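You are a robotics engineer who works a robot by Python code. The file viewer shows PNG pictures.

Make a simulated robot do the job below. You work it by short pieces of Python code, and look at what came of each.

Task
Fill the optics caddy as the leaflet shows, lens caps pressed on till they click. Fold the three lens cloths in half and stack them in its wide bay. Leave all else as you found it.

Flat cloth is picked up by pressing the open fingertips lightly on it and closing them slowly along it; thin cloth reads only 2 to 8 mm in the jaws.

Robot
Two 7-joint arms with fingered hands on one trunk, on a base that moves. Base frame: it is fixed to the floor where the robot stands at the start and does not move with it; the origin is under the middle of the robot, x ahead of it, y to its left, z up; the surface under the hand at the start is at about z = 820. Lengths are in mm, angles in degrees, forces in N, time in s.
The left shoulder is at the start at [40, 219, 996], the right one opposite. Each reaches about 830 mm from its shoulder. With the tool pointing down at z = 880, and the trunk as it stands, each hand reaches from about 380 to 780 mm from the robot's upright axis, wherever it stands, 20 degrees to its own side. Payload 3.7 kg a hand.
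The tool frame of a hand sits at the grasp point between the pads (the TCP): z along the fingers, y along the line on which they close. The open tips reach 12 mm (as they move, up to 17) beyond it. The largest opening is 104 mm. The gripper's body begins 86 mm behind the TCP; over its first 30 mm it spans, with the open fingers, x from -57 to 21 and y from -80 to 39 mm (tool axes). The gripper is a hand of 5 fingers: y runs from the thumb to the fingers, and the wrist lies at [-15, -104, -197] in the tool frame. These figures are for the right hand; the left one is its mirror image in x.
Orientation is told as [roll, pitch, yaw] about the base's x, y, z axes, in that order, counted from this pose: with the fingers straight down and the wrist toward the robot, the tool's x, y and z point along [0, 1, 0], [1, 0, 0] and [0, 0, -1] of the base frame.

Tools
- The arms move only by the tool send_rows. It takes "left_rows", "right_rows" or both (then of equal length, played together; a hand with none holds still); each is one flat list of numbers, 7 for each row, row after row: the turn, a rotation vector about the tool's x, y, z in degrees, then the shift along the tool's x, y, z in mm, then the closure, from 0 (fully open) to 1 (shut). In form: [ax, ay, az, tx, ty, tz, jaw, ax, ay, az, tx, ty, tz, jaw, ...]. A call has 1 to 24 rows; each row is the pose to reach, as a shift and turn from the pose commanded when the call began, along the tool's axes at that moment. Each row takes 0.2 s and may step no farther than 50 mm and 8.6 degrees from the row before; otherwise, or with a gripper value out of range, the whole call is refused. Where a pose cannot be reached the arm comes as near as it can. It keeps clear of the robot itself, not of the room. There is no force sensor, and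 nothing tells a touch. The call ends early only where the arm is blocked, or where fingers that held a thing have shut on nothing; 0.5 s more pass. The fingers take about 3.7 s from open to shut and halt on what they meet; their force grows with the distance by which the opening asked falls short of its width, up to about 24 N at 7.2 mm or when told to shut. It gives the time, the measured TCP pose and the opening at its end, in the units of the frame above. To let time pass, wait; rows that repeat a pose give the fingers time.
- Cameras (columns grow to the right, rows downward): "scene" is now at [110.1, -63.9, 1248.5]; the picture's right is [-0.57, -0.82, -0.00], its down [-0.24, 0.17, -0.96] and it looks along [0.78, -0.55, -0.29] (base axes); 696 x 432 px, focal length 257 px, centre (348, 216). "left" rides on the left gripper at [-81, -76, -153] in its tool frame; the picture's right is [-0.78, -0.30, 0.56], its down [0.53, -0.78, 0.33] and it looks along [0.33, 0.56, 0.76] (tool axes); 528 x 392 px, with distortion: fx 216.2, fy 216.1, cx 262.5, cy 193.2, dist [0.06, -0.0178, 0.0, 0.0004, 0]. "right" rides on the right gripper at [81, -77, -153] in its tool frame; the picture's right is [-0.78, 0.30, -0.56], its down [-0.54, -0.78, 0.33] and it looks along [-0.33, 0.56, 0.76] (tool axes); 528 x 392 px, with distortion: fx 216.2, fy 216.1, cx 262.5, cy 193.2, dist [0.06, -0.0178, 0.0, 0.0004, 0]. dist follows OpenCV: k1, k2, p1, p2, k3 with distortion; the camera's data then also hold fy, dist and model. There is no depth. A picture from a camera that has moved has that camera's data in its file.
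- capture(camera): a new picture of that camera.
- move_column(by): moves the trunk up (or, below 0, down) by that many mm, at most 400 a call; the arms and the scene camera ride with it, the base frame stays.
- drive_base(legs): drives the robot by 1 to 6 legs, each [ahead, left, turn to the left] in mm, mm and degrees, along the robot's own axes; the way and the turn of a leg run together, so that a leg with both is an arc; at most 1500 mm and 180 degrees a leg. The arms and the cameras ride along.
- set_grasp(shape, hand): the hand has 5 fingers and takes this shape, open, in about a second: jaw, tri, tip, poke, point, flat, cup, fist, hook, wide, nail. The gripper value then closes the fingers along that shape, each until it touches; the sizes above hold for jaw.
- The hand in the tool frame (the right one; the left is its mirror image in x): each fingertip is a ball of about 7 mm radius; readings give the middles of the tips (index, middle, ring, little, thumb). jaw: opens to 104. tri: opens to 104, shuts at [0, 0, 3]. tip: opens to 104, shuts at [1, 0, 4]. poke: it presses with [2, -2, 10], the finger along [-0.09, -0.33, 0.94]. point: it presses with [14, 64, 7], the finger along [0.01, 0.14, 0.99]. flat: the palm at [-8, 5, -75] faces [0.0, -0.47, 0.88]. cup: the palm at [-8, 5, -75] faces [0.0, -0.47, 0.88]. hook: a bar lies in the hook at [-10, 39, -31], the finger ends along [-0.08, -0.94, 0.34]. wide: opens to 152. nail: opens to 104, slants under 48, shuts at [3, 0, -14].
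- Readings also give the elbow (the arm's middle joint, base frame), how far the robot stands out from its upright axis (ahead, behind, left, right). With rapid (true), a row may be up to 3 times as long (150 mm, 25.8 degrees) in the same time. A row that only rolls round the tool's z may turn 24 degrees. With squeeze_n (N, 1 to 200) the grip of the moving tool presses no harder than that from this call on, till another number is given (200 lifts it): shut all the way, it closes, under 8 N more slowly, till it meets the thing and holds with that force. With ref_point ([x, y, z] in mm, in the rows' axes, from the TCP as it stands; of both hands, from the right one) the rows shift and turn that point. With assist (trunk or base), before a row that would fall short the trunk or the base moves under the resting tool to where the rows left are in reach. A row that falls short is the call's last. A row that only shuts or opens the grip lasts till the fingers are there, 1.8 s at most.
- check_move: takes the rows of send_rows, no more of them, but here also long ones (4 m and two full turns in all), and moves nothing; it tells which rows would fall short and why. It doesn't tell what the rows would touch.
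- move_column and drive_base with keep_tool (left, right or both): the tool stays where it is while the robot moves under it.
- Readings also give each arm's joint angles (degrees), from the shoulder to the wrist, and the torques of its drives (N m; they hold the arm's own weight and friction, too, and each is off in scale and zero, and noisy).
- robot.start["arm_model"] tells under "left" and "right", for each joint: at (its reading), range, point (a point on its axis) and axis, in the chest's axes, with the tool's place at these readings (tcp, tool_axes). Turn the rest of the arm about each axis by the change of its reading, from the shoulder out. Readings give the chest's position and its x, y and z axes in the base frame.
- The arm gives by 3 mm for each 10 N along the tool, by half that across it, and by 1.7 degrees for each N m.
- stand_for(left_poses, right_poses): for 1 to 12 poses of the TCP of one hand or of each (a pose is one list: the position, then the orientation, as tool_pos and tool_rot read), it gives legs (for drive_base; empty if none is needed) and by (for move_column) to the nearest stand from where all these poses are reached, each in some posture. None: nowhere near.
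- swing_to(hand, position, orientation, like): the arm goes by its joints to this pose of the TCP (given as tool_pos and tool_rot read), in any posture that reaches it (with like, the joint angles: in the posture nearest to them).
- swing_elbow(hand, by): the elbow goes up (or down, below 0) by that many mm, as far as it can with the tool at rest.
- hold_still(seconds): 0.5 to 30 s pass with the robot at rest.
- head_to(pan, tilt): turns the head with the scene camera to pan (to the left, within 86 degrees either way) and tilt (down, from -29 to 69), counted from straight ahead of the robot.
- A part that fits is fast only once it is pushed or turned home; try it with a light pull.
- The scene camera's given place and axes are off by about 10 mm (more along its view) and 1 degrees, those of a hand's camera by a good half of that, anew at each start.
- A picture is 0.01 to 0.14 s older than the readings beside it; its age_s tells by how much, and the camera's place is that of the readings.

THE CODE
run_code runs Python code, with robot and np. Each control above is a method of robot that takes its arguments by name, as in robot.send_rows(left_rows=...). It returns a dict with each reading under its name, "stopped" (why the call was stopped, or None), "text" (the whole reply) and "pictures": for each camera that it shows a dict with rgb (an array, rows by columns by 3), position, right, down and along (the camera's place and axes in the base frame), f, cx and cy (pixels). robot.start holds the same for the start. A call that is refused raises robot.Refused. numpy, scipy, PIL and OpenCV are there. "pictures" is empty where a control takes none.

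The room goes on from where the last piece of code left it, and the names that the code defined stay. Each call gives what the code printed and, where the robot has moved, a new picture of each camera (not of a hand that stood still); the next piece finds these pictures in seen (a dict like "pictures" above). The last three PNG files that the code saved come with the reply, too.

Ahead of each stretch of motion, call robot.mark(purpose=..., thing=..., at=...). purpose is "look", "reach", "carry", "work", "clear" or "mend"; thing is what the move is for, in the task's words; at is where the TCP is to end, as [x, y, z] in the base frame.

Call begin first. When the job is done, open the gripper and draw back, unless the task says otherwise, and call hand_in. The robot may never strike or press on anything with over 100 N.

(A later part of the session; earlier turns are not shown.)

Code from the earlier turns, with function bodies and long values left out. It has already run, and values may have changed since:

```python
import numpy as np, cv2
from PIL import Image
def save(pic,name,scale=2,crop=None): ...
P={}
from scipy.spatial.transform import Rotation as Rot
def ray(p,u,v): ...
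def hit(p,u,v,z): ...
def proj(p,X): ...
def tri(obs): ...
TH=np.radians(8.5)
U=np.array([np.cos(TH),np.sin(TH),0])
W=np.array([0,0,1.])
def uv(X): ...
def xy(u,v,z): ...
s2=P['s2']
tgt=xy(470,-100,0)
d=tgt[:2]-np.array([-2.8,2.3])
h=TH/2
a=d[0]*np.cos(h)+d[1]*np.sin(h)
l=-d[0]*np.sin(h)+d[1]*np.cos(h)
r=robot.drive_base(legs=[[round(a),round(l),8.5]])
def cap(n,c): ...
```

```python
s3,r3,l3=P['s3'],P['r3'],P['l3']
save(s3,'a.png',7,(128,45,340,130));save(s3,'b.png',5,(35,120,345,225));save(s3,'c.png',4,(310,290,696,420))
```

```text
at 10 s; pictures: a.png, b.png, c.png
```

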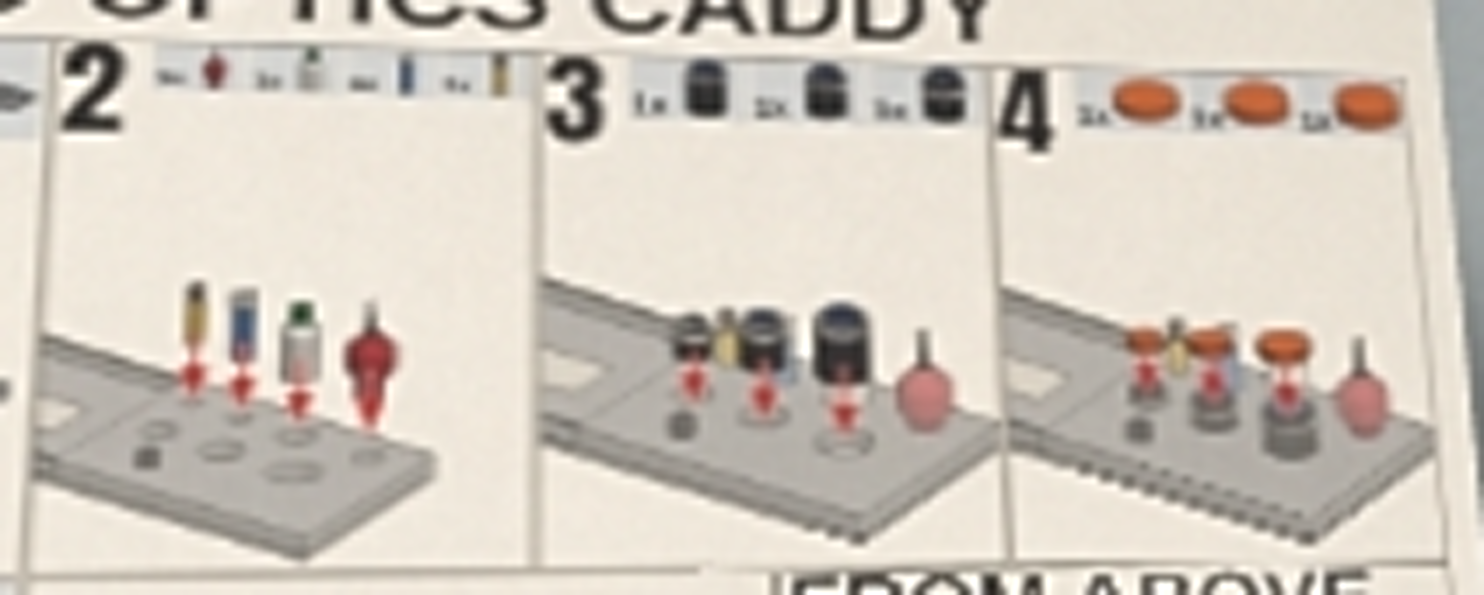

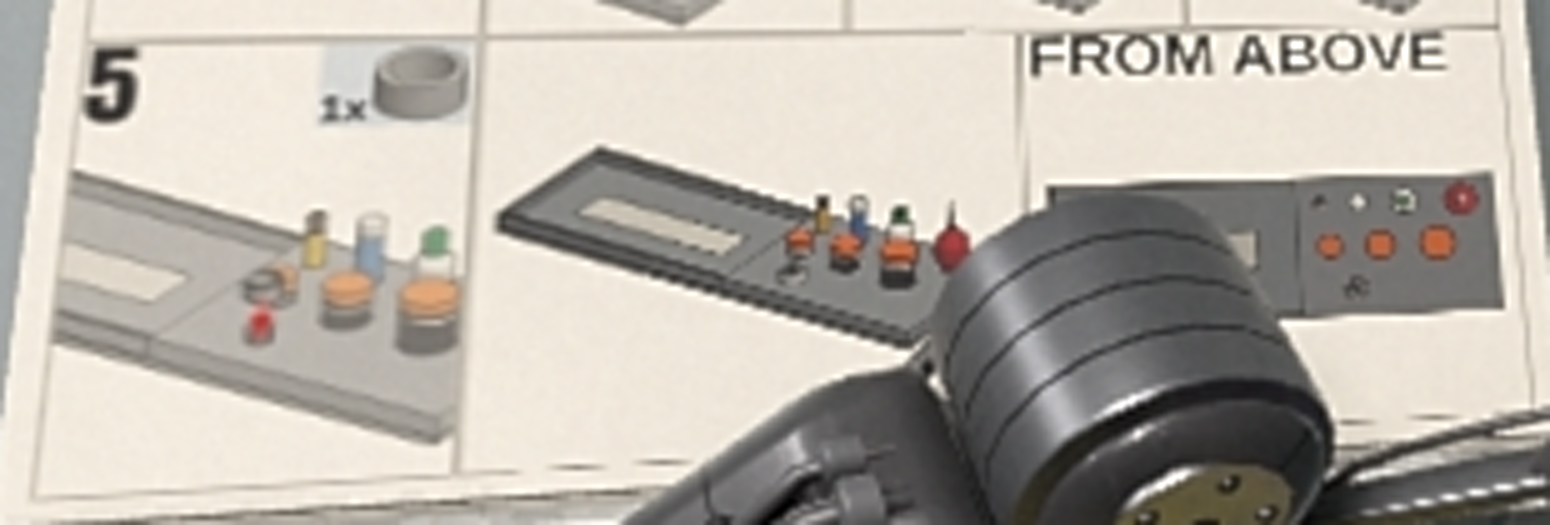

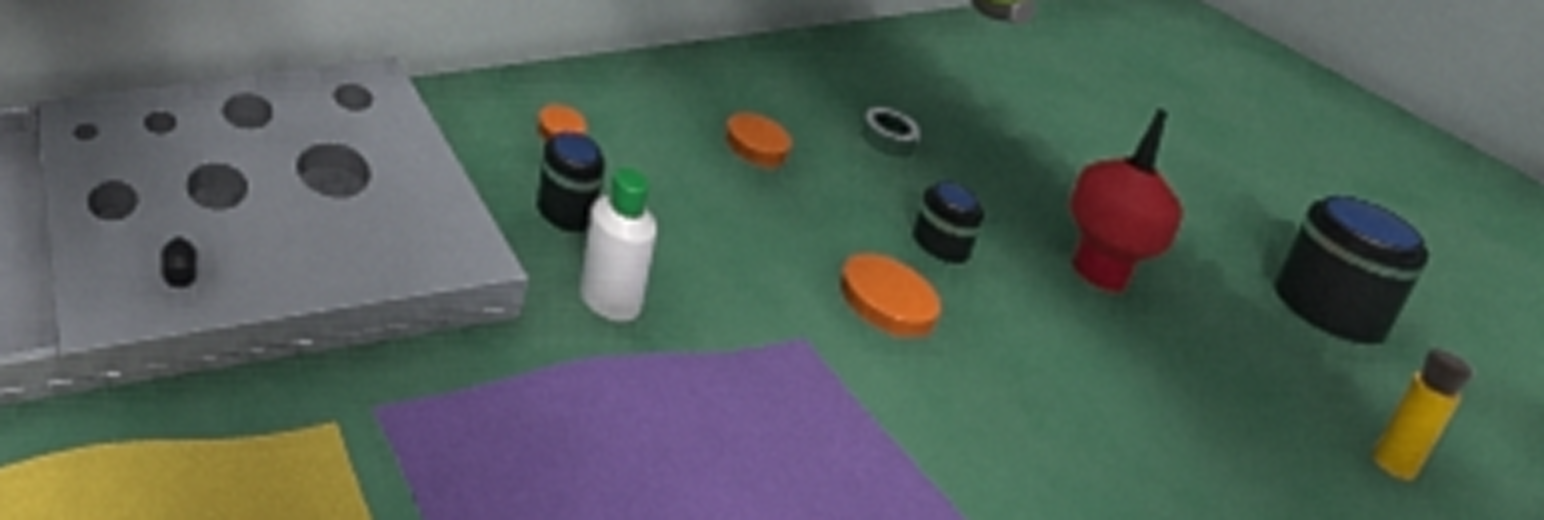

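```python
def zoom(pic,name,crop,scale=6,grid=10,pts=None,lines=None,gamma=1.0):
    x0,y0,x1,y1=[int(c) for c in crop]
    H,Wd=pic['rgb'].shape[:2];x0=max(x0,0);y0=max(y0,0);x1=min(x1,Wd);y1=min(y1,H)
    a=pic['rgb'][y0:y1,x0:x1]
    if gamma!=1: a=(255*(a/255.)**gamma).astype(np.uint8)
    a=cv2.resize(a,None,fx=scale,fy=scale,interpolation=cv2.INTER_CUBIC).copy()
    f=lambda p:(int(round((p[0]-x0+.5)*scale-.5)),int(round((p[1]-y0+.5)*scale-.5)))
    if grid:
        for x in range(-(-x0//grid)*grid,x1,grid):
            X=f((x,0))[0];cv2.line(a,(X,0),(X,8),(255,255,0),1)
            if x%(2*grid)==0: cv2.putText(a,str(x),(X-12,20),0,.4,(255,255,0),1)
        for y in range(-(-y0//grid)*grid,y1,grid):
            Y=f((0,y))[1];cv2.line(a,(0,Y),(8,Y),(255,255,0),1)
            if y%(2*grid)==0: cv2.putText(a,str(y),(10,Y+4),0,.4,(255,255,0),1)
    if pts is not None:
        for p in np.atleast_2d(pts): cv2.circle(a,f(p),2,(255,0,255),-1)
    if lines is not None:
        for L in lines: cv2.polylines(a,[np.array([f(p) for p in L],np.int32)],True,(0,255,255),1)
    if name: Image.fromarray(a).save(name)
    return a
holes0={'h_brush':((331.3,322.6),(115.3,85.6),(327.3,158.3)),'h_tube':((349.8,320.2),(139.6,103),(350.6,142.8)),'h_bottle':((371.5,317.3),(166.3,122),(381.8,122.5)),'h_blower':((398,314),(196.3,143.3),(426.5,93.3)),
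'h_S':((338,339.7),(98.7,105.5),(347,177.5)),'h_M':((364.2,336.3),(133.2,128.2),(382.3,156.8)),'h_L':((393.2,332.2),(168.2,151.3),(430,129))}
for k,(a,b,c) in holes0.items():
    X,e=tri([(s3,*a),(r3,*b),(l3,*c)]);X2,e2=tri([(r3,*b),(l3,*c)]);print(k,uv(X),e,uv(X2),e2)
zoom(s3,'a.png',(310,295,450,390),9);zoom(r3,'b.png',(60,60,300,290),5);zoom(l3,'c.png',(300,55,528,240),5)
```

```text
h_brush [1150.1 -179.8  844.4] [5.0, 5.8, 5.7] [1136.2 -185.9  867. ] [2.6, 2.6]
h_tube [1148.4 -230.2  845.6] [5.2, 5.2, 5.7] [1136.4 -233.7  865.4] [2.4, 2.4]
h_bottle [1146.3 -290.3  847.1] [5.2, 4.7, 5.4] [1136.7 -291.7  863.2] [2.6, 2.6]
h_blower [1144.5 -365.5  847.7] [5.0, 4.4, 4.9] [1137.2 -365.1  860.2] [2.7, 2.7]
h_S [1088.5 -188.9  845.4] [4.5, 4.7, 5.4] [1078.4 -194.2  866.5] [1.5, 1.5]
h_M [1086.5 -254.4  846.3] [4.6, 4.5, 4.9] [1078.6 -256.6  863.5] [1.8, 1.8]
h_L [1084.  -329.4  848. ] [4.6, 4.1, 4.6] [1077.9 -329.5  861.3] [2.2, 2.2]
at 10 s; pictures: a.png, b.png, c.png
```

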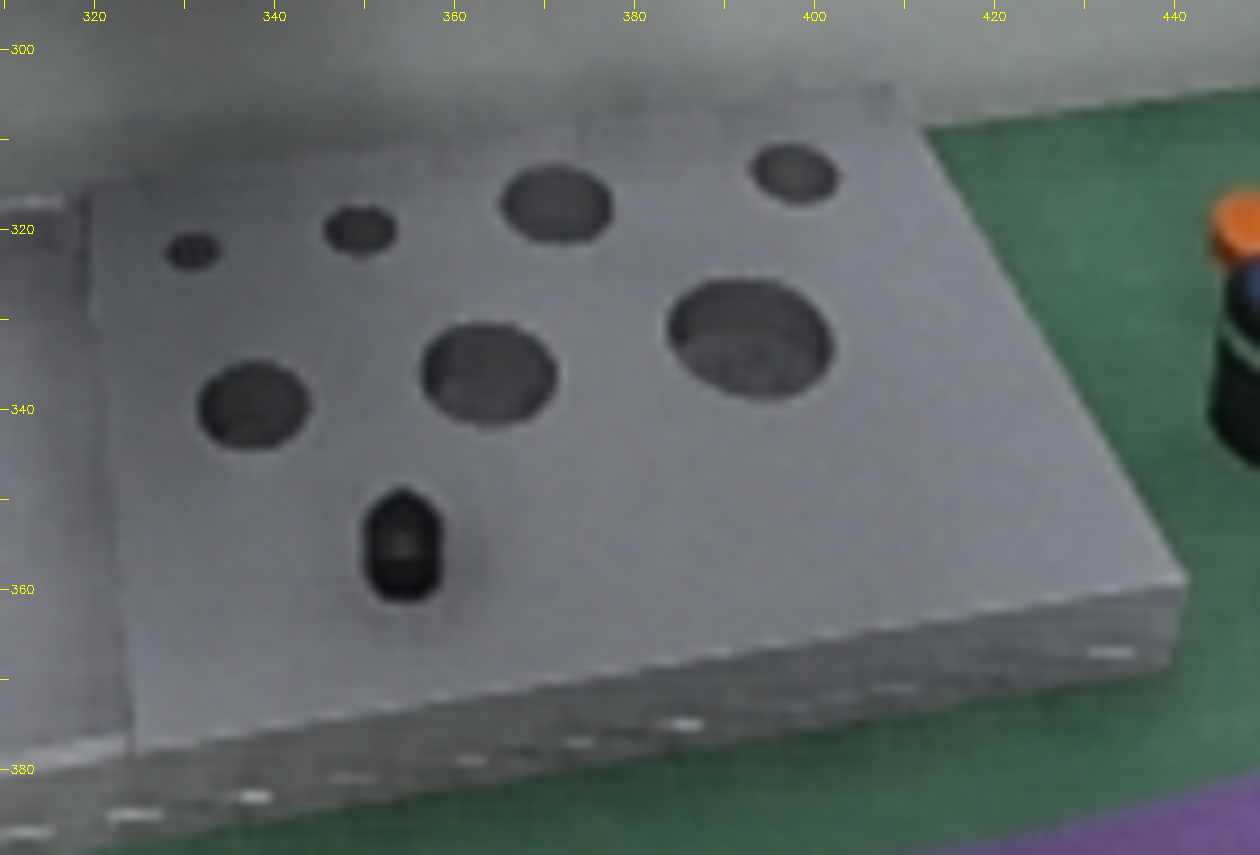

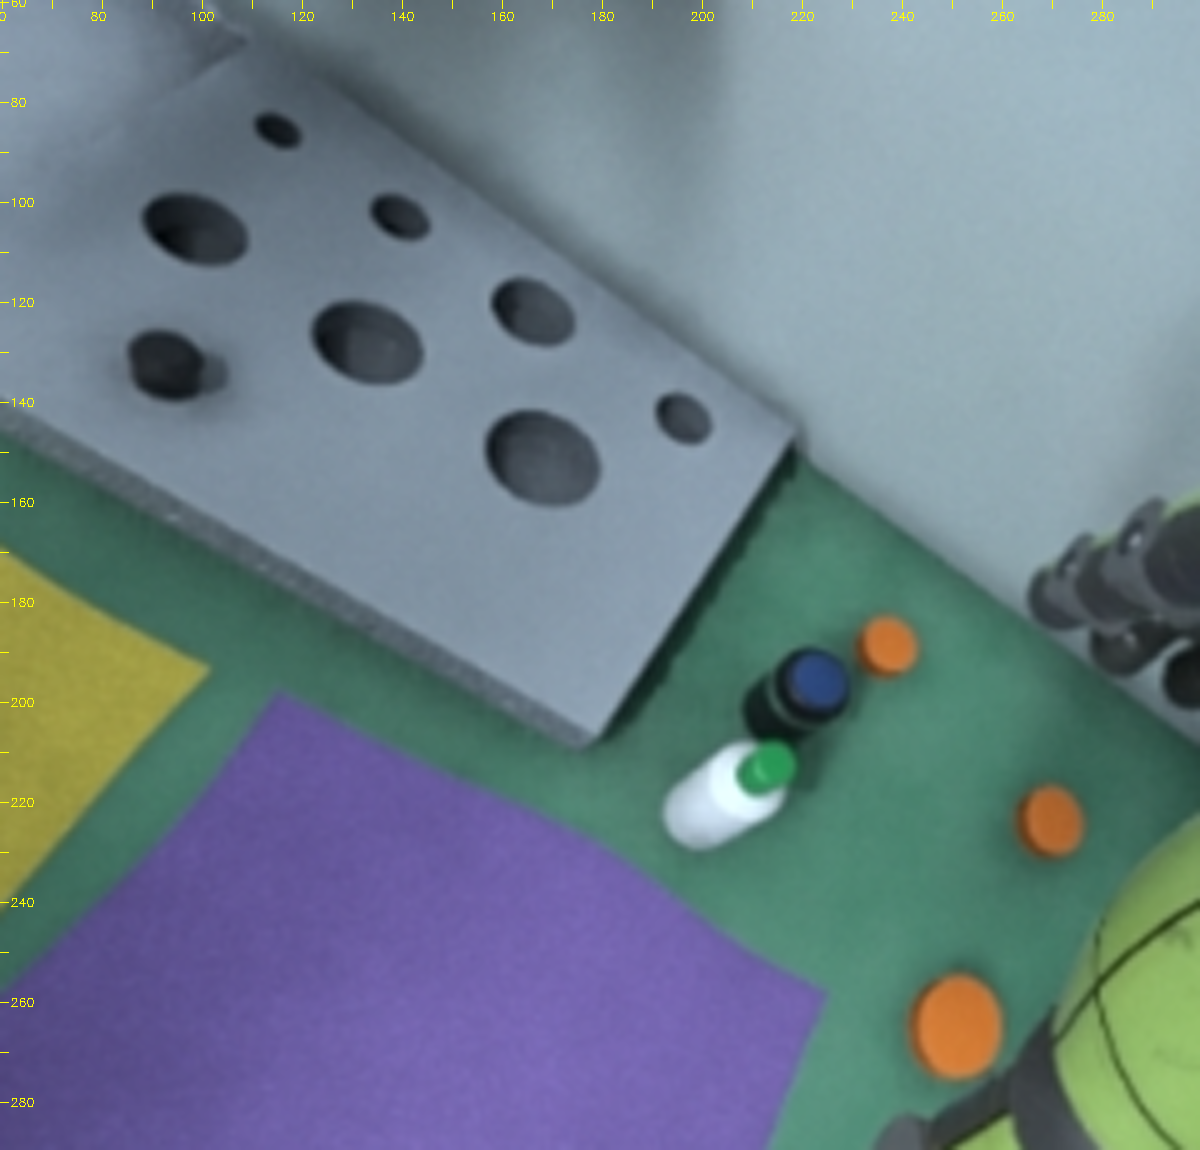

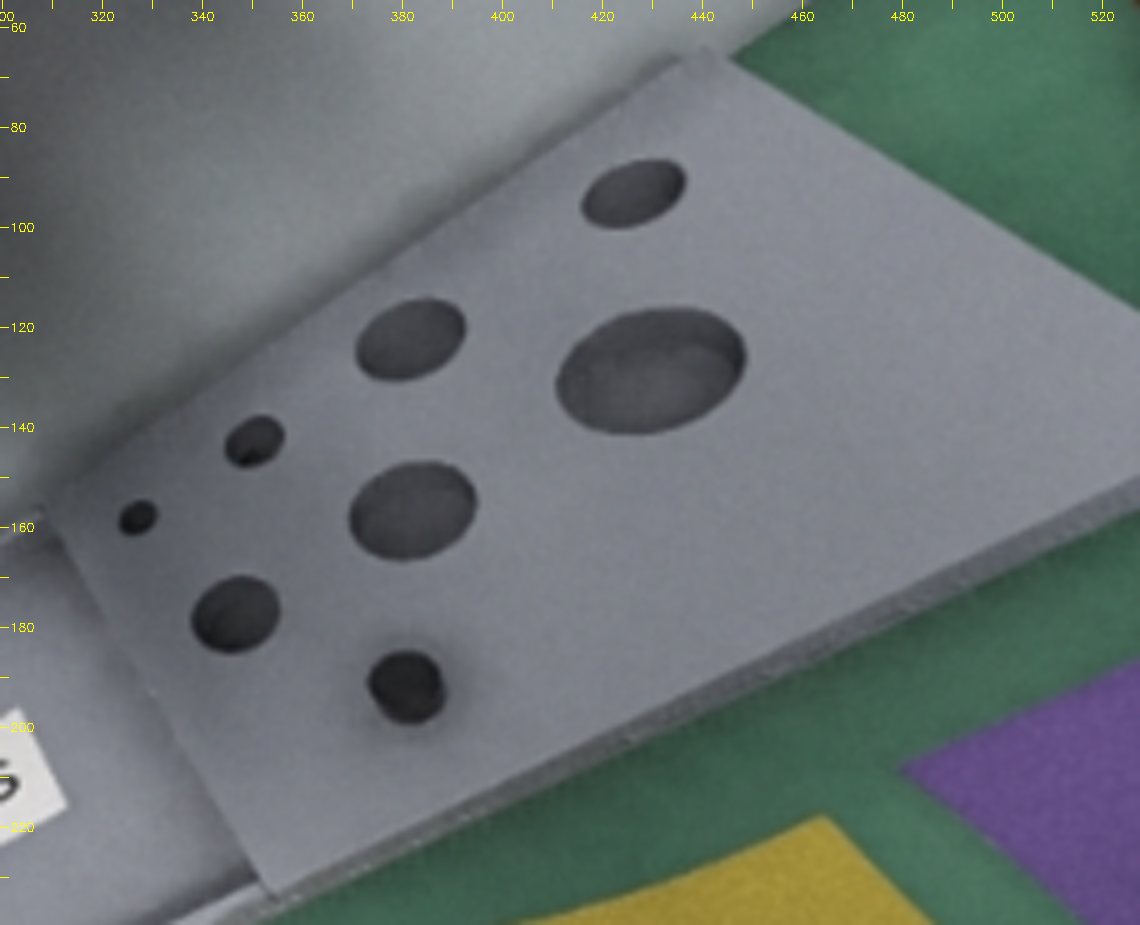

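```python
from scipy import ndimage as ndi
from scipy.optimize import least_squares
def rays(p,px):
    px=np.asarray(px,float).reshape(-1,2)
    if 'dist' in p:
        K=np.array([[p['f'],0,p['cx']],[0,p['fy'],p['cy']],[0,0,1]])
        n=cv2.undistortPoints(px.reshape(-1,1,2),K,np.array(p['dist'])).reshape(-1,2)
    else: n=(px-[p['cx'],p['cy']])/p['f']
    d=n[:,:1]*p['right']+n[:,1:]*p['down']+p['along']
    return d/np.linalg.norm(d,axis=1,keepdims=True)
def hits(p,px,z):
    d=rays(p,px);o=np.array(p['position']);return o+d*((z-o[2])/d[:,2])[:,None]
def edges(p,pts,nrm,rng=2.5,w=None,sign=0):
    img=p['rgb'].astype(float);t=np.arange(-rng-1,rng+1.01,.2)
    S=pts[:,None,:]+t[None,:,None]*nrm[:,None,:]
    prof=np.stack([ndi.map_coordinates(img[...,c],[S[...,1],S[...,0]],order=3,mode='nearest') for c in range(3)],-1)
    g=ndi.gaussian_filter1d(prof,2.5,axis=1,order=1)*5
    m=np.linalg.norm(g,axis=-1) if w is None else (np.abs(g@np.array(w)) if sign==0 else sign*(g@np.array(w)))
    m[:,:5]=0;m[:,-5:]=0
    i=m.argmax(1);ar=np.arange(len(i));i=np.clip(i,1,len(t)-2)
    a,b,c=m[ar,i-1],m[ar,i],m[ar,i+1];den=(a-2*b+c);off=np.where(np.abs(den)>1e-9,.5*(a-c)/np.where(np.abs(den)>1e-9,den,1),0)
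    ok=(i>5)&(i<len(t)-6)
    return pts+(t[i]+.2*np.clip(off,-1,1))[:,None]*nrm,b*ok
def circ(c,r,n=48,a0=0,a1=360):
    a=np.radians(np.linspace(a0,a1,n,endpoint=False));return np.array(c)+r*np.stack([np.cos(a),np.sin(a),0*a],1)
def fitcircle(p,px,z,r,rng=3,w=None,sign=0,mask=None,fixr=False,it=3):
    c=hit(p,*px,z)
    for k in range(it):
        C=circ(c,r);q=proj(p,C);tn=np.roll(q,-1,0)-np.roll(q,1,0);n=np.stack([tn[:,1],-tn[:,0]],1);n/=np.linalg.norm(n,axis=1,keepdims=True)
        n*=np.sign(((q-q.mean(0))*n).sum(1))[:,None]
        e,s=edges(p,q,n,rng if k==0 else 1.6,w,sign)
        ok=s>0.25*np.median(s[s>0])
        if mask is not None: ok&=mask(q)
        E=hits(p,e[ok],z)
        f=lambda x:np.hypot(E[:,0]-x[0],E[:,1]-x[1])-(r if fixr else x[2])
        sol=least_squares(f,[c[0],c[1],r],loss='soft_l1',f_scale=.3);c=np.array([sol.x[0],sol.x[1],z])
        if not fixr: r=sol.x[2]
    return dict(c=c,r=r,px=proj(p,c),e=e[ok],res=float(np.median(np.abs(sol.fun))),n=int(ok.sum()))
OBS=[] # (picture name, point name, px, sigma)
R0={'h_brush':8,'h_tube':11,'h_bottle':18,'h_blower':13,'h_S':17,'h_M':20,'h_L':25}
for k,o in holes0.items():
    out=[]
    for n,px in zip(('s3','r3','l3'),o):
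        f=fitcircle(P[n],px,850,R0[k],w=[1,1,1],sign=1);OBS.append((n,k,f['px'],.25));out.append((f['px'],round(2*f['r'],1),round(f['res'],2)))
    print(k,out)
zoom(r3,'a.png',(200,150,360,340),6,gamma=.7);zoom(l3,'b.png',(170,150,330,330),6,gamma=.6);zoom(s3,'c.png',(430,300,696,420),6,gamma=.8)
```

```text
h_brush [(array([331. , 322.5]), np.float64(15.1), 0.16), (array([115.2,  85.7]), np.float64(15.3), 0.18), (array([327.1, 158.1]), np.float64(15.3), 0.09)]
h_tube [(array([349.6, 320.1]), np.float64(20.9), 0.19), (array([139.7, 103. ]), np.float64(21.7), 0.12), (array([350.4, 142.9]), np.float64(21.5), 0.11)]
h_bottle [(array([371.4, 317.2]), np.float64(33.6), 0.27), (array([166.4, 122. ]), np.float64(34.4), 0.19), (array([381.4, 122.6]), np.float64(34.0), 0.14)]
h_blower [(array([397.8, 313.8]), np.float64(26.2), 0.17), (array([196.3, 143.3]), np.float64(26.9), 0.13), (array([426. ,  93.3]), np.float64(26.6), 0.12)]
h_S [(array([337.7, 339.6]), np.float64(30.1), 0.15), (array([ 99. , 105.5]), np.float64(31.2), 0.07), (array([346.6, 177.5]), np.float64(30.6), 0.11)]
h_M [(array([363.8, 336. ]), np.float64(37.1), 0.23), (array([133.4, 128.1]), np.float64(38.1), 0.1), (array([381.7, 156.7]), np.float64(37.6), 0.11)]
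h_L [(array([392.9, 331.9]), np.float64(45.0), 0.22), (array([168.4, 151.2]), np.float64(46.0), 0.14), (array([429. , 128.7]), np.float64(45.6), 0.13)]
at 10 s; pictures: a.png, b.png, c.png
```

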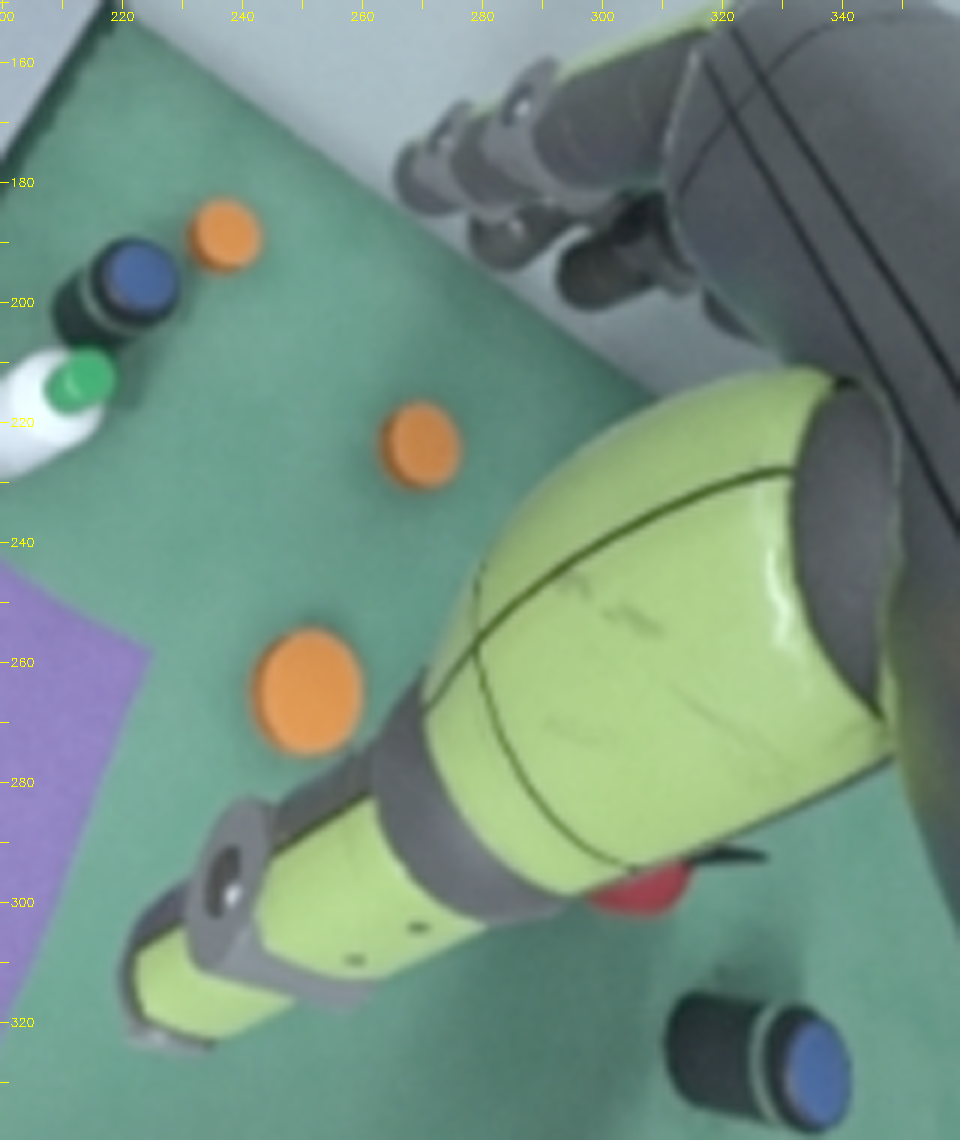

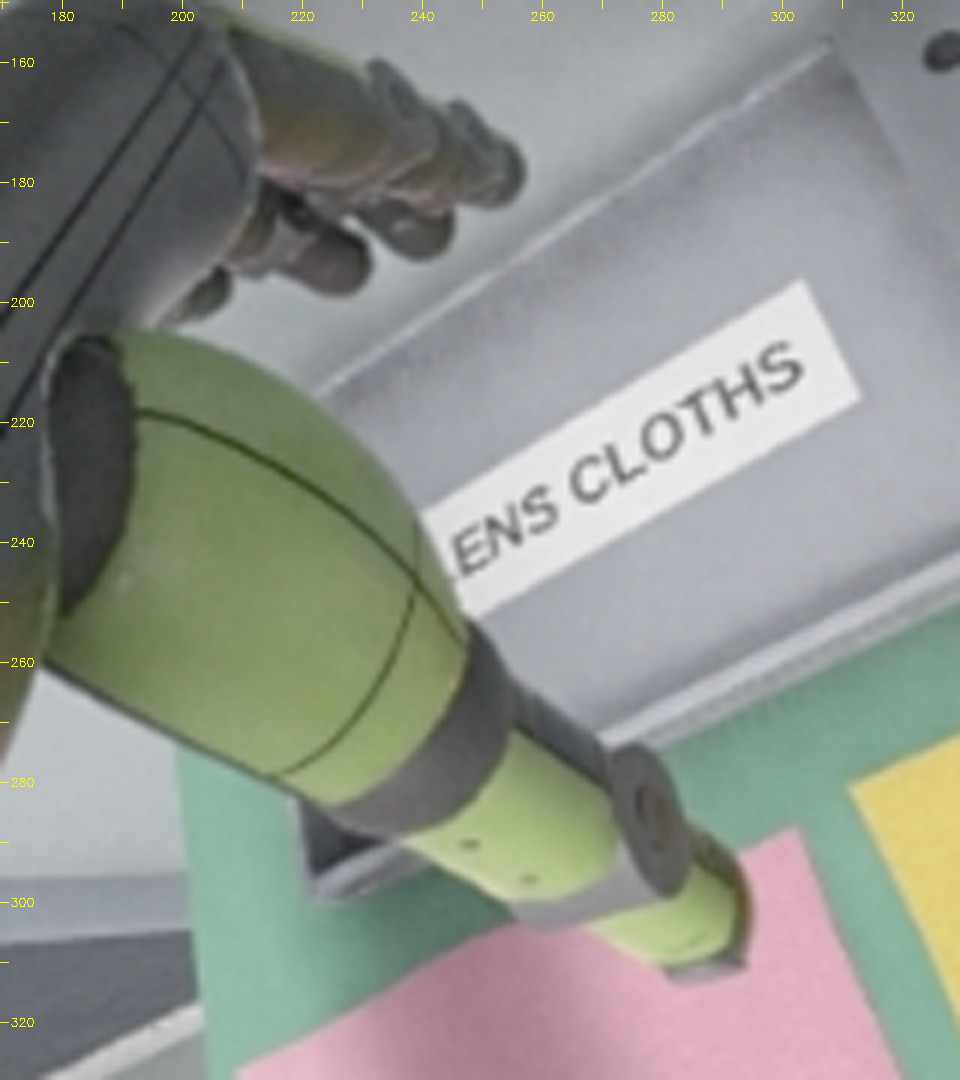

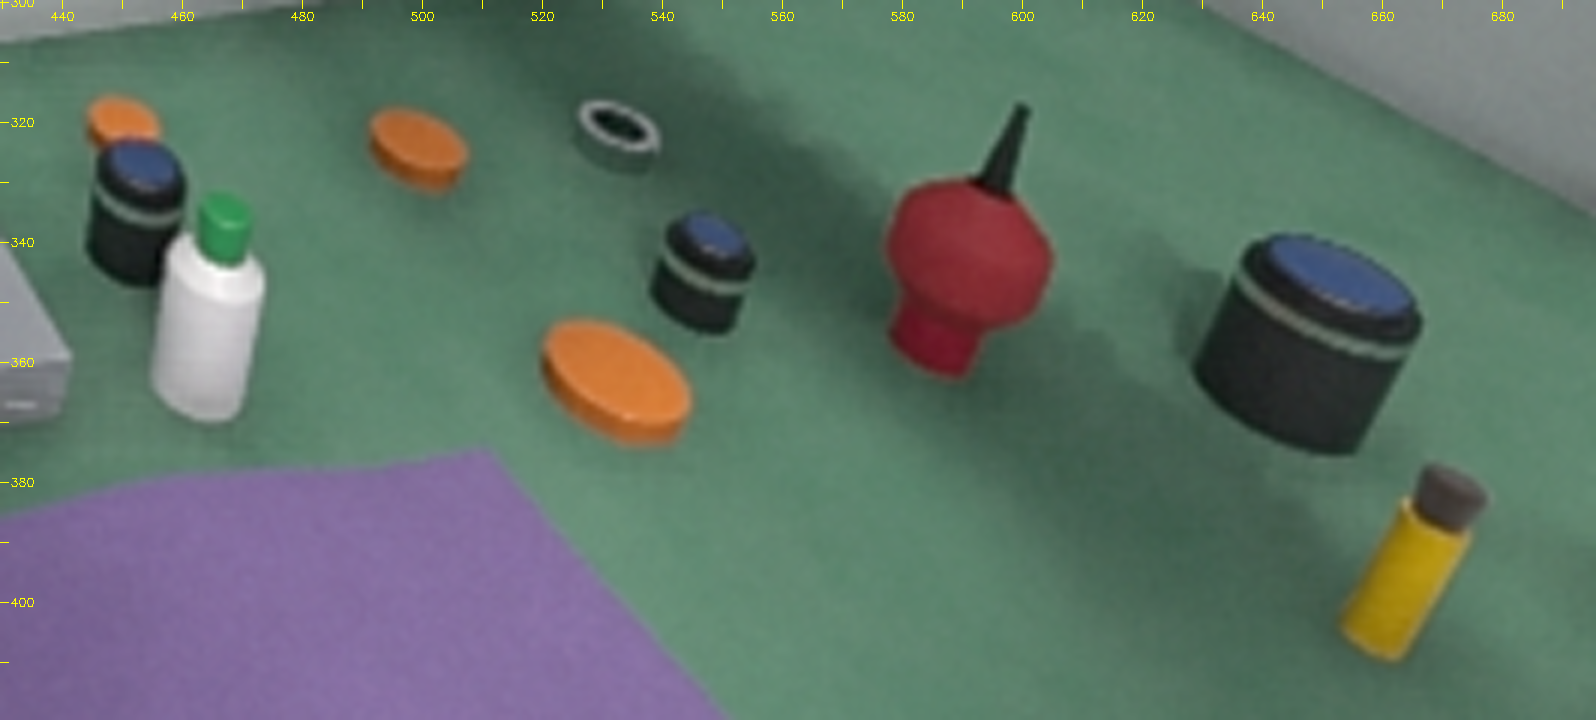

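```python
rr=robot.capture(camera='right');print(rr.keys());print(rr['text'])
R00=np.array([[0,1,0],[1,0,0],[0,0,-1.]]).T
def Rtool(rpy): return Rot.from_euler('xyz',rpy,degrees=True).as_matrix()@R00
def camR(p):
    M=np.stack([p['right'],p['down'],p['along']],1);u,s,vt=np.linalg.svd(M);return u@vt
MOUNT={}
for h,n in (('right','r0'),('left','l0')):
    Rt=Rtool(robot.start[h+'_tool_rot']);t=np.array(robot.start[h+'_tool_pos'])
    MOUNT[h]=(Rt.T@camR(P[n]),Rt.T@(P[n]['position']-t));print(h,MOUNT[h][1],np.round(MOUNT[h][0].T*1000))
Rt=Rtool(r['right_tool_rot']);print(Rt.T@(r3['position']-np.array(r['right_tool_pos'])),np.round((Rt.T@camR(r3)).T*1000))
Rt=Rtool(r['left_tool_rot']);print(Rt.T@(l3['position']-np.array(r['left_tool_pos'])),np.round((Rt.T@camR(l3)).T*1000))
for h,n in (('right','r0'),('left','l0')):
    Rt=Rtool(robot.start[h+'_tool_rot']);t=np.array(robot.start[h+'_tool_pos'])
    print(proj(P[n],t+np.array(robot.start[h+'_fingertips'])@Rt.T))
a=zoom(s3,None,(190,335,420,432),6);Image.fromarray(a).save('a.png')
zoom(r3,'b.png',(270,300,370,392),8,gamma=.8)
```

```text
dict_keys(['stopped', 'text', 'taken', 'pictures'])
taken
right [  80.2  -76.7 -152.7] [[-777.  295. -556.]
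 [-534. -777.  333.]
 [-334.  556.  761.]]
left [ -81.6  -76.  -152.3] [[-776. -297.  556.]
 [ 535. -776.  333.]
 [ 333.  556.  761.]]
[  80.8  -74.1 -152.1] [[-777.  296. -556.]
 [-533. -779.  331.]
 [-335.  553.  762.]]
[ -81.9  -73.5 -150.8] [[-775. -299.  557.]
 [ 536. -777.  330.]
 [ 334.  554.  762.]]
[[273.2 179.7]
 [285.6 188.9]
 [299.7 197. ]
 [322.8 199.8]
 [236.1 308.6]]
[[250.6 182.1]
 [239.2 189.6]
 [223.4 196.7]
 [200.3 201.1]
 [287.8 308.3]]
at 10 s; pictures: a.png, b.png
```

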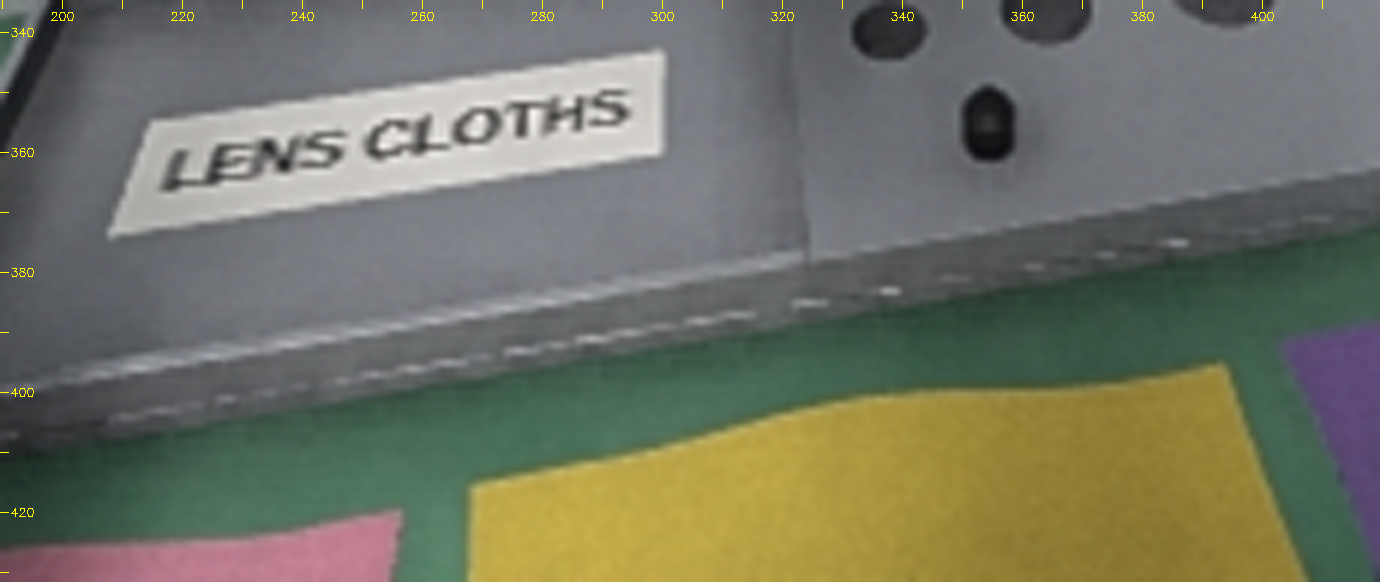

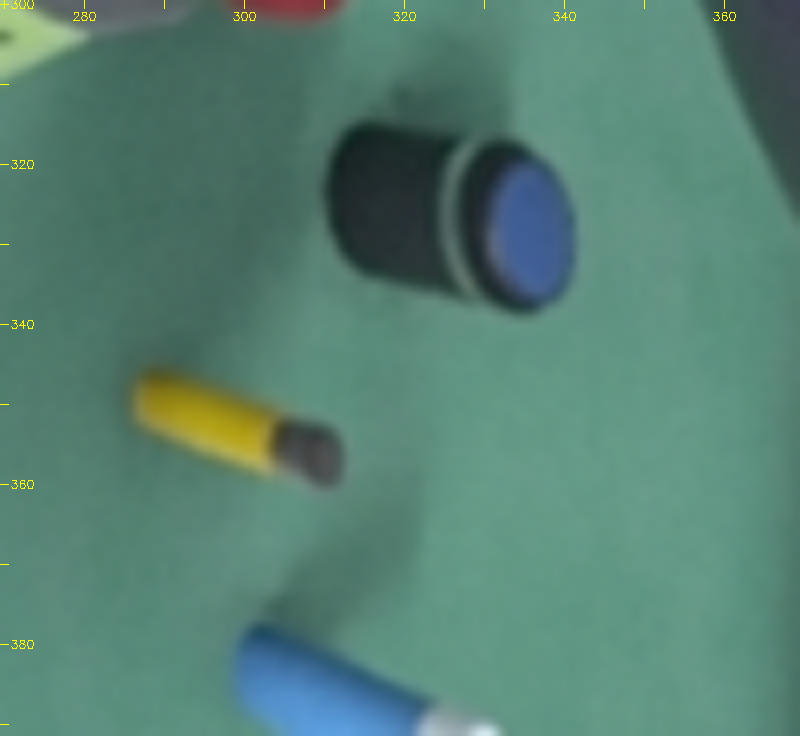

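```python
def add(n,d,s=.7):
    for k,px in d.items(): OBS.append((n,k,np.array(px,float),s))
add('r3',dict(c_yFR=(101.8,193.2),c_vFL=(115,197.5),c_vFR=(225,258.3),h_FR=(179,206.5),h_BR=(218.7,145.3),capS=(237.3,188.5),capM=(270.3,223.7),capL=(251.5,264.8),lensM=(223.2,195.7),bottle=(214.3,211.6),blower=(327,292.3),lensL=(335.8,328.2),brush=(310,356.8)))
add('l3',dict(c_yFR=(464.8,217.5),c_vFL=(479.3,208.3),c_yFL=(311,281),c_pFR=(302.7,287.5),lab1=(303.7,196),lab2=(313.2,216),h_FL=(354.7,233.5)))
add('s3',dict(c_vFR=(510.7,374.3),c_vFL=(403,391.7),c_yFR=(394,395),c_yFL=(268,415.7),c_pFR=(256.7,419.5),lab1=(300.5,342.8),lab2=(300.2,360),h_FR=(441.3,358.7),h_FL=(324.3,378),blower=(600,317.3),lensL=(653.5,345.5),lensM=(453.2,326.8),bottle=(467.2,334.8),capL=(532.5,361.5),capM=(499.5,323.3),capS=(450,319.5),brush=(671.8,380.8)))
add('s0',dict(c_vFL=(223,274),c_vFR=(290,253),c_vNR=(324.5,275.7),c_vNL=(250.5,308),c_yFR=(216.5,276.7),c_yNR=(243.7,313),capL=(299.3,245.7),capM=(287,237.3),blower=(325.3,214.7),bottle=(259.3,236),T=(294,296.7)),1)
add('s1',dict(c_vFL=(419.3,327),c_vFR=(490.5,325.3),c_vNR=(548.3,375.5),c_vNL=(448.7,379.5),c_yFR=(413,328),c_yNR=(441.5,382),c_yNL=(338.3,384.7),capL=(505.8,320),capM=(488.5,305.5),blower=(546,289.7),T=(501.7,387.5)),1)
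add('r0',dict(c_vFL=(228,32.5),c_vFR=(296,90.5),c_vNR=(283,146.5),c_vNL=(194.5,87.5),c_yFR=(220.7,26.5),c_yNR=(183.7,81),capL=(312.3,98.3),capM=(317.5,79),blower=(369.5,101.7),T=(235.7,126.5)),1)
add('l0',dict(c_vFL=(292,31.7),c_vNL=(357,73),c_yFR=(286,39.7),c_yNR=(348,84.5),c_yFL=(216.3,115.3),c_pFR=(211.7,121),T=(435,20)),1)
add('s2',dict(c_vFL=(38,39.7),c_vNL=(112,74),c_vNR=(195,12),c_yFR=(30.5,46),c_yNR=(107,81.5),T=(164.5,48)),1)
CAM={'s':'scene','r':'right','l':'left'}
STAND={n:0 for n in ('s0','s1','s2','r0','l0')}
TIPS={'right':[([6.2,58.6,2.9],(271.7,179.3),1.),([-11.4,59.4,4.3],(284.3,188.2),1.),([-28.3,59.5,.3],(298.7,195.2),1.),([-.3,-59.5,2.5],(230,313),3)],
      'left':[([-6,58,2.9],(251,178.3),1.),([10.8,59.2,4.2],(239.3,186.8),1.),([28.3,60,0],(225.3,192.7),1.),([0,-59,2.5],(286,303),3)]}
def adj(p,d,d2=None,base=None):
    q=dict(p);R=camR(p);pos=np.array(p['position'],float)
    pos=pos+R@d[3:];R=R@Rot.from_rotvec(np.radians(d[:3])).as_matrix()
    if d2 is not None: R=Rot.from_rotvec(np.radians(d2[:3])).as_matrix()@R;pos=pos+d2[3:]
    if base is not None:
        B=Rot.from_euler('z',base[2],degrees=True).as_matrix();R=B@R;pos=B@pos+[base[0],base[1],0]
    q['position']=pos;q['right'],q['down'],q['along']=R.T;return q
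def toolcam(h,d):
    R,t=MOUNT[h];p=dict(P[h[0]+'0']);p['position']=t;p['right'],p['down'],p['along']=R.T;return adj(p,d)
D={c:np.zeros(6) for c in 'srl'};PT={};DP={}
def BA(sig_t=2.,sig_r=.2,verbose=True):
    global PLANE
    pics=sorted({o[0] for o in OBS});pts=sorted({o[1] for o in OBS if sum(q[1]==o[1] for q in OBS)>1})
    for k in pts:
        if k not in PT: PT[k]=tri([(P[o[0]],*o[2]) for o in OBS if o[1]==k])[0]
    st=sorted({STAND[n] for n in pics if n in STAND})
    x0=np.concatenate([D['s'],D['r'],D['l'],[820,845],np.zeros(3*len(st))]+[DP.get(n,np.zeros(6)) for n in pics]+[PT[k] for k in pts])
    o1=20+3*len(st);o2=o1+6*len(pics);pi={k:i for i,k in enumerate(pts)}
    G={n:[o for o in OBS if o[0]==n and o[1] in pi] for n in pics}
    G={n:(np.array([pi[o[1]] for o in g]),np.array([o[2] for o in g]),np.array([o[3] for o in g])) for n,g in G.items()}
    ic=[pi[k] for k in pts if k.startswith('c_')];ih=[pi[k] for k in pts if k.startswith('h_')]
    def f(x,parts=False):
        d={'s':x[:6],'r':x[6:12],'l':x[12:18]};X=x[o2:].reshape(-1,3);res=[];pp={}
        for i,n in enumerate(pics):
            dp=x[o1+6*i:o1+6*i+6];b=x[20+3*st.index(STAND[n]):][:3] if n in STAND else None
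            q=adj(P[n],d[n[0]],dp,b);ii,px,s=G[n];e=np.atleast_2d(proj(q,X[ii]))-px;pp[n]=e
            res.append((e/s[:,None]).ravel());k=.6 if n[0]=='s' else 1
            res.append(np.r_[dp[:3]/(sig_r*k),dp[3:]/(sig_t*k)])
        res.append(np.r_[d['s'][:3]/.8,d['s'][3:]/[7,7,12],d['r'][:3]/.5,d['r'][3:]/4,d['l'][:3]/.5,d['l'][3:]/4])
        for j in range(len(st)): res.append(x[20+3*j:23+3*j]/[8,8,.5])
        res.append((X[ic,2]-x[18])/1.);res.append((X[ih,2]-x[19])/.3)
        for h in ('right','left'):
            q=toolcam(h,d[h[0]]);T=TIPS[h];res.append(((proj(q,[t[0] for t in T])-[t[1] for t in T])/np.array([t[2] for t in T])[:,None]).ravel())
        return pp if parts else np.concatenate(res)
    sol=least_squares(f,x0,loss='soft_l1',f_scale=2,x_scale='jac');x=sol.x
    cov=np.linalg.inv(sol.jac.T@sol.jac);sd=np.sqrt(np.diag(cov))
    D['s'],D['r'],D['l']=x[:6],x[6:12],x[12:18];PLANE=x[18:20]
    for i,n in enumerate(pics): DP[n]=x[o1+6*i:o1+6*i+6]
    for k in pts: PT[k]=x[o2+3*pi[k]:][:3]
    with np.printoptions(precision=2):
        print('cost',sol.cost,len(sol.fun)-len(x0));print('s',x[:6],sd[:6]);print('r',x[6:12],sd[6:12]);print('l',x[12:18],sd[12:18]);print('planes',x[18:20],sd[18:20],'stand',x[20:o1])
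        if verbose:
            for n,e in f(x,True).items(): print(n,'rms',np.sqrt((e**2).mean()).round(2),DP[n])
    if verbose:
        for k in pts: print(k,uv(PT[k]),sd[o2+3*pi[k]:][:3])
BA()
```

```text
cost 14.563058766080779 149
s [ 0.34 -0.13  0.53  8.91 -0.56 -2.92] [0.21 0.21 0.14 2.83 2.78 1.9 ]
r [-0.25 -0.28 -0.48  2.79 -0.27  3.95] [0.26 0.26 0.23 1.17 1.14 2.14]
l [-0.16 -0.35 -0.47  0.65  2.7  -2.18] [0.29 0.29 0.25 1.33 1.26 2.22]
planes [814.58 844.72] [3.72 3.93] stand [-3.17  4.36 -0.13]
l0 rms 0.21 [ 0.05 -0.06  0.    0.7   0.47  0.38]
l3 rms 0.12 [ 0.01 -0.04  0.06  0.37  0.49  1.01]
r0 rms 0.38 [ 0.03  0.1   0.01 -0.82  0.27 -0.52]
r3 rms 0.13 [-0.03  0.04  0.03 -0.26 -0.44 -0.54]
s0 rms 0.49 [-0.01  0.01  0.01 -0.21  0.05 -0.07]
s1 rms 0.27 [-0.01 -0.   -0.    0.07  0.02  0.07]
s2 rms 0.41 [-0.01 -0.04 -0.02  0.12 -0.24  0.17]
s3 rms 0.17 [-0.    0.01 -0.01  0.03 -0.11 -0.28]
T [ 675.3 -414.2  810.9] [5.2 3.3 4.6]
blower [ 952.7 -761.2  934.6] [4.1 5.  4.3]
bottle [ 994.  -468.9  899.8] [3.7 2.5 4.8]
brush [ 835.2 -790.1  883.3] [3.6 6.2 5.5]
c_pFR [955.5 -14.8 814.7] [2.6 2.7 3.8]
c_vFL [ 955.6 -308.5  814.6] [2.6 1.9 3.8]
c_vFR [ 948.1 -559.8  814.6] [3.1 2.9 3.8]
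c_vNL [ 705.4 -298.2  814.6] [3.1 2.5 3.8]
c_vNR [ 700.7 -551.7  814.7] [3.9 3.6 3.8]
c_yFL [959.1 -35.1 814.5] [2.6 2.6 3.8]
c_yFR [ 952.1 -287.5  814.6] [2.5 1.8 3.8]
c_yNR [ 699.3 -276.1  814.5] [3.1 2.5 3.8]
capL [ 960.1 -623.8  824.9] [3.7 3.6 4.8]
capM [1081.8 -637.9  823.8] [5.1 4.1 5.4]
capS [1116.3 -510.8  827.4] [6.6 3.5 7.7]
h_FL [ 992.  -149.8  844.7] [2.7 2.2 3.9]
h_FR [ 990.  -411.5  844.7] [3.  2.2 3.9]
h_L [1086.7 -332.1  844.7] [3.2 1.8 3.9]
h_M [1087.6 -256.2  844.7] [3.1 1.8 3.9]
h_S [1088.5 -190.5  844.7] [3.1 1.9 3.9]
h_blower [1147.  -368.1  844.7] [3.7 2.  3.9]
h_bottle [1147.9 -292.3  844.7] [3.6 1.9 3.9]
h_brush [1149.2 -181.1  844.7] [3.5 2.1 3.9]
h_tube [1148.6 -231.6  844.7] [3.5 1.9 3.9]
lab1 [1113.7  -99.2  826.7] [5.3 3.  7. ]
lab2 [1063.3  -97.9  826.5] [4.2 2.7 6.2]
lensL [ 908.2 -866.2  878. ] [5.2 8.7 6.9]
lensM [1055.5 -478.2  863.6] [5.  2.9 6.3]
at 10 s; pictures: none, as the robot has not moved
```

```python
def C(n):
    return adj(P[n],D[n[0]],DP.get(n))
ZB,ZC=PLANE
cs,cr,cl=C('s3'),C('r3'),C('l3')
print('wall',[uv(hit(c,*p,ZB)) for c,p in ((cr,(220,151)),(cr,(310,217)),(cs,(413,309)),(cs,(603,285.5)),(cl,(446,66)),(cl,(527,12)))])
print('caddy back',uv(hit(cr,218.7,145.3,ZC)),uv(hit(cl,441,64,ZC)),uv(hit(cl,307,156,ZC)),uv(hit(cs,199.5,331.5,ZC)),uv(hit(cs,163,403,ZC)))
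print('right wall',uv(hit(cs,695,336,ZB)),uv(hit(cr,376,380,ZB)))
cs1=adj(P['s1'],D['s'],DP['s1'],[-3.2,4.4,-.13]);cs0=adj(P['s0'],D['s'],DP['s0'],[-3.2,4.4,-.13])
X,e=tri([(cs1,251,212.5),(cs,4.5,234.5)]);print('shelf left top',uv(X),e)
X,e=tri([(cs1,252,217.5),(cs,10,244.5)]);print('shelf left low',uv(X),e)
X,e=tri([(cs1,394,211),(cs0,168,154)]);print('shelf right top',uv(X),e)
def onu(c,px,u):
    o,d=ray(c,*px);return uv(o+d*(u-o@U)/(d@U))
print('bracket',onu(cs1,(375.5,237),1186),onu(cs0,(154,190),1186),onu(cs1,(275.5,238),1186))
from scipy.spatial import ConvexHull
def frame(ax):
    ax=np.array(ax,float);ax/=np.linalg.norm(ax);a=np.cross([0,1,0],ax) if abs(ax[1])<.9 else np.cross([1,0,0],ax);a/=np.linalg.norm(a);return a,np.cross(ax,a),ax
def rings(base,ax,prof,n=40):
    a,b,ax=frame(ax);t=np.linspace(0,2*np.pi,n,endpoint=False)
    return np.concatenate([np.array(base)+h*ax+r*(np.cos(t)[:,None]*a+np.sin(t)[:,None]*b) for r,h in prof])
def hull(p,base,ax,prof,n=40):
    q=proj(p,rings(base,ax,prof,n));return q[ConvexHull(q).vertices]
def resample(H,step=1.):
    Hc=np.vstack([H,H[:1]]);L=np.r_[0,np.cumsum(np.linalg.norm(np.diff(Hc,axis=0),axis=1))];s=np.arange(0,L[-1],step)
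    q=np.stack([np.interp(s,L,Hc[:,0]),np.interp(s,L,Hc[:,1])],1);tn=np.roll(q,-1,0)-np.roll(q,1,0);n=np.stack([tn[:,1],-tn[:,0]],1);n/=np.linalg.norm(n,axis=1,keepdims=True)
    return q,n*np.sign(((q-q.mean(0))*n).sum(1))[:,None]
def sdist(H,E):
    a=H;b=np.roll(H,-1,0);t=b-a;n=np.stack([t[:,1],-t[:,0]],1);n/=np.linalg.norm(n,axis=1,keepdims=True)+1e-12
    n*=np.sign(((a-H.mean(0))*n).sum(1))[:,None];return ((E[:,None,:]-a[None])*n[None]).sum(-1).max(1)
def fitsil(views,model,x0,prior=None,rngs=(3,2,1.3,1.3),w=None,sign=0,show=None,thr=.3,pad=12,scale=7):
    # views: list of (cam, mask or None); model(x)->(base,axis,profile)
    x=np.array(x0,float)
    for rg in rngs:
        Es=[]
        for c,m in views:
            q,n=resample(hull(c,*model(x)));ok=np.ones(len(q),bool) if m is None else m(c,q,x)
            Hh,Ww=c['rgb'].shape[:2];ok&=(q[:,0]>3)&(q[:,1]>3)&(q[:,0]<Ww-4)&(q[:,1]<Hh-4)
            e,s=edges(c,q[ok],n[ok],rg,w,sign);Es.append(e[s>thr*np.median(s[s>0])])
        def f(y):
            r=[sdist(hull(c,*model(y)),E)/.3 for (c,m),E in zip(views,Es)]
            if prior is not None: r.append((y-np.array(x0))/np.array(prior)*3)
            return np.concatenate(r)
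        sol=least_squares(f,x,loss='cauchy',f_scale=1.5,diff_step=None,x_scale=1.);x=sol.x
    ims=[]
    for (c,m),E in zip(views,Es):
        H=hull(c,*model(x));lo=H.min(0)-pad;hi=H.max(0)+pad;ims.append(zoom(c,None,(*lo,*hi),scale,grid=10,pts=E,lines=[H],gamma=.8))
    if show: tile(ims,show)
    return x,float(np.median(np.abs(sol.fun))*.3),ims
def tile(ims,name,maxw=1600):
    rows=[[]];w=0
    for a in ims:
        if w+a.shape[1]>maxw and rows[-1]: rows.append([]);w=0
        rows[-1].append(a);w+=a.shape[1]+4
    Ws=max(sum(a.shape[1]+4 for a in r) for r in rows);Hs=sum(max(a.shape[0] for a in r)+4 for r in rows);o=np.zeros((Hs,Ws,3),np.uint8);y=0
    for r in rows:
        x=0
        for a in r: o[y:y+a.shape[0],x:x+a.shape[1]]=a;x+=a.shape[1]+4
        y+=max(a.shape[0] for a in r)+4
    Image.fromarray(o).save(name)
cyl=lambda x:([x[0],x[1],ZB],W,[(x[2],0),(x[2],x[3])])
OBJ={};allims=[]
for k,(px,r_,h_,vs) in dict(brush=((657.5,406),6.7,68,(cs,cr)),lensL=((643.5,364),21.5,58,(cs,cr)),lensM=((452,341),17.5,47,(cs,cr)),lensS=((545.5,349),14,34,(cs,)),capL=((531.7,365.7),23,10,(cs,cr)),capM=((499,326.3),19,10,(cs,cr)),capS=((450,322),16,10,(cs,cr)),ring=((532,324.3),14,10,(cs,))).items():
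    b=hit(cs,*px,ZB);x,res,ims=fitsil([(c,None) for c in vs],cyl,[b[0],b[1],r_,h_],prior=[20,20,5,10],pad=6,scale=6);OBJ[k]=x;allims+=ims
    print(k,uv([x[0],x[1],ZB]),'d %.1f h %.1f res %.2f'%(2*x[2],x[3],res))
tile(allims,'a.png')
```

```text
wall [array([1193.5, -426.5,  814.6]), array([1187.2, -774.3,  814.6]), array([1191.3, -434.6,  814.6]), array([ 1179.1, -1118.8,   814.6]), array([1193. , -432.9,  814.6]), array([1190.2, -553. ,  814.6])]
caddy back [1182.3 -413.6  844.7] [1180.2 -414.   844.7] [1183.4 -149.6  844.7] [1181.8  155.7  844.7] [999.2 160.1 844.7]
right wall [  954.4 -1110.3   814.6] [  850.  -1116.7   814.6]
shelf left top [ 970.   244.3 1217.7] [0.9, 0.9]
shelf left low [ 968.7  242.  1202.9] [0.5, 0.5]
shelf right top [ 974.6 -225.3 1216.6] [0.4, 0.4]
bracket [1186.  -198.3 1093.8] [1186.  -198.8 1090.7] [1186.   216.8 1098.5]
brush [ 834.9 -790.7  814.6] d 13.5 h 69.3 res 0.17
lensL [ 908.8 -865.4  814.6] d 43.2 h 62.4 res 0.13
lensM [1055.6 -478.7  814.6] d 35.1 h 46.6 res 0.13
lensS [ 988.4 -689.5  814.6] d 28.0 h 33.8 res 0.13
capL [ 960.5 -624.2  814.6] d 45.1 h 11.5 res 0.09
capM [1087.1 -643.2  814.6] d 35.8 h 6.0 res 0.22
capS [1122.5 -515.1  814.6] d 27.8 h 7.5 res 0.27
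ring [1078.3 -747.1  814.6] d 25.2 h -0.0 res 0.49
at 10 s; pictures: a.png
```

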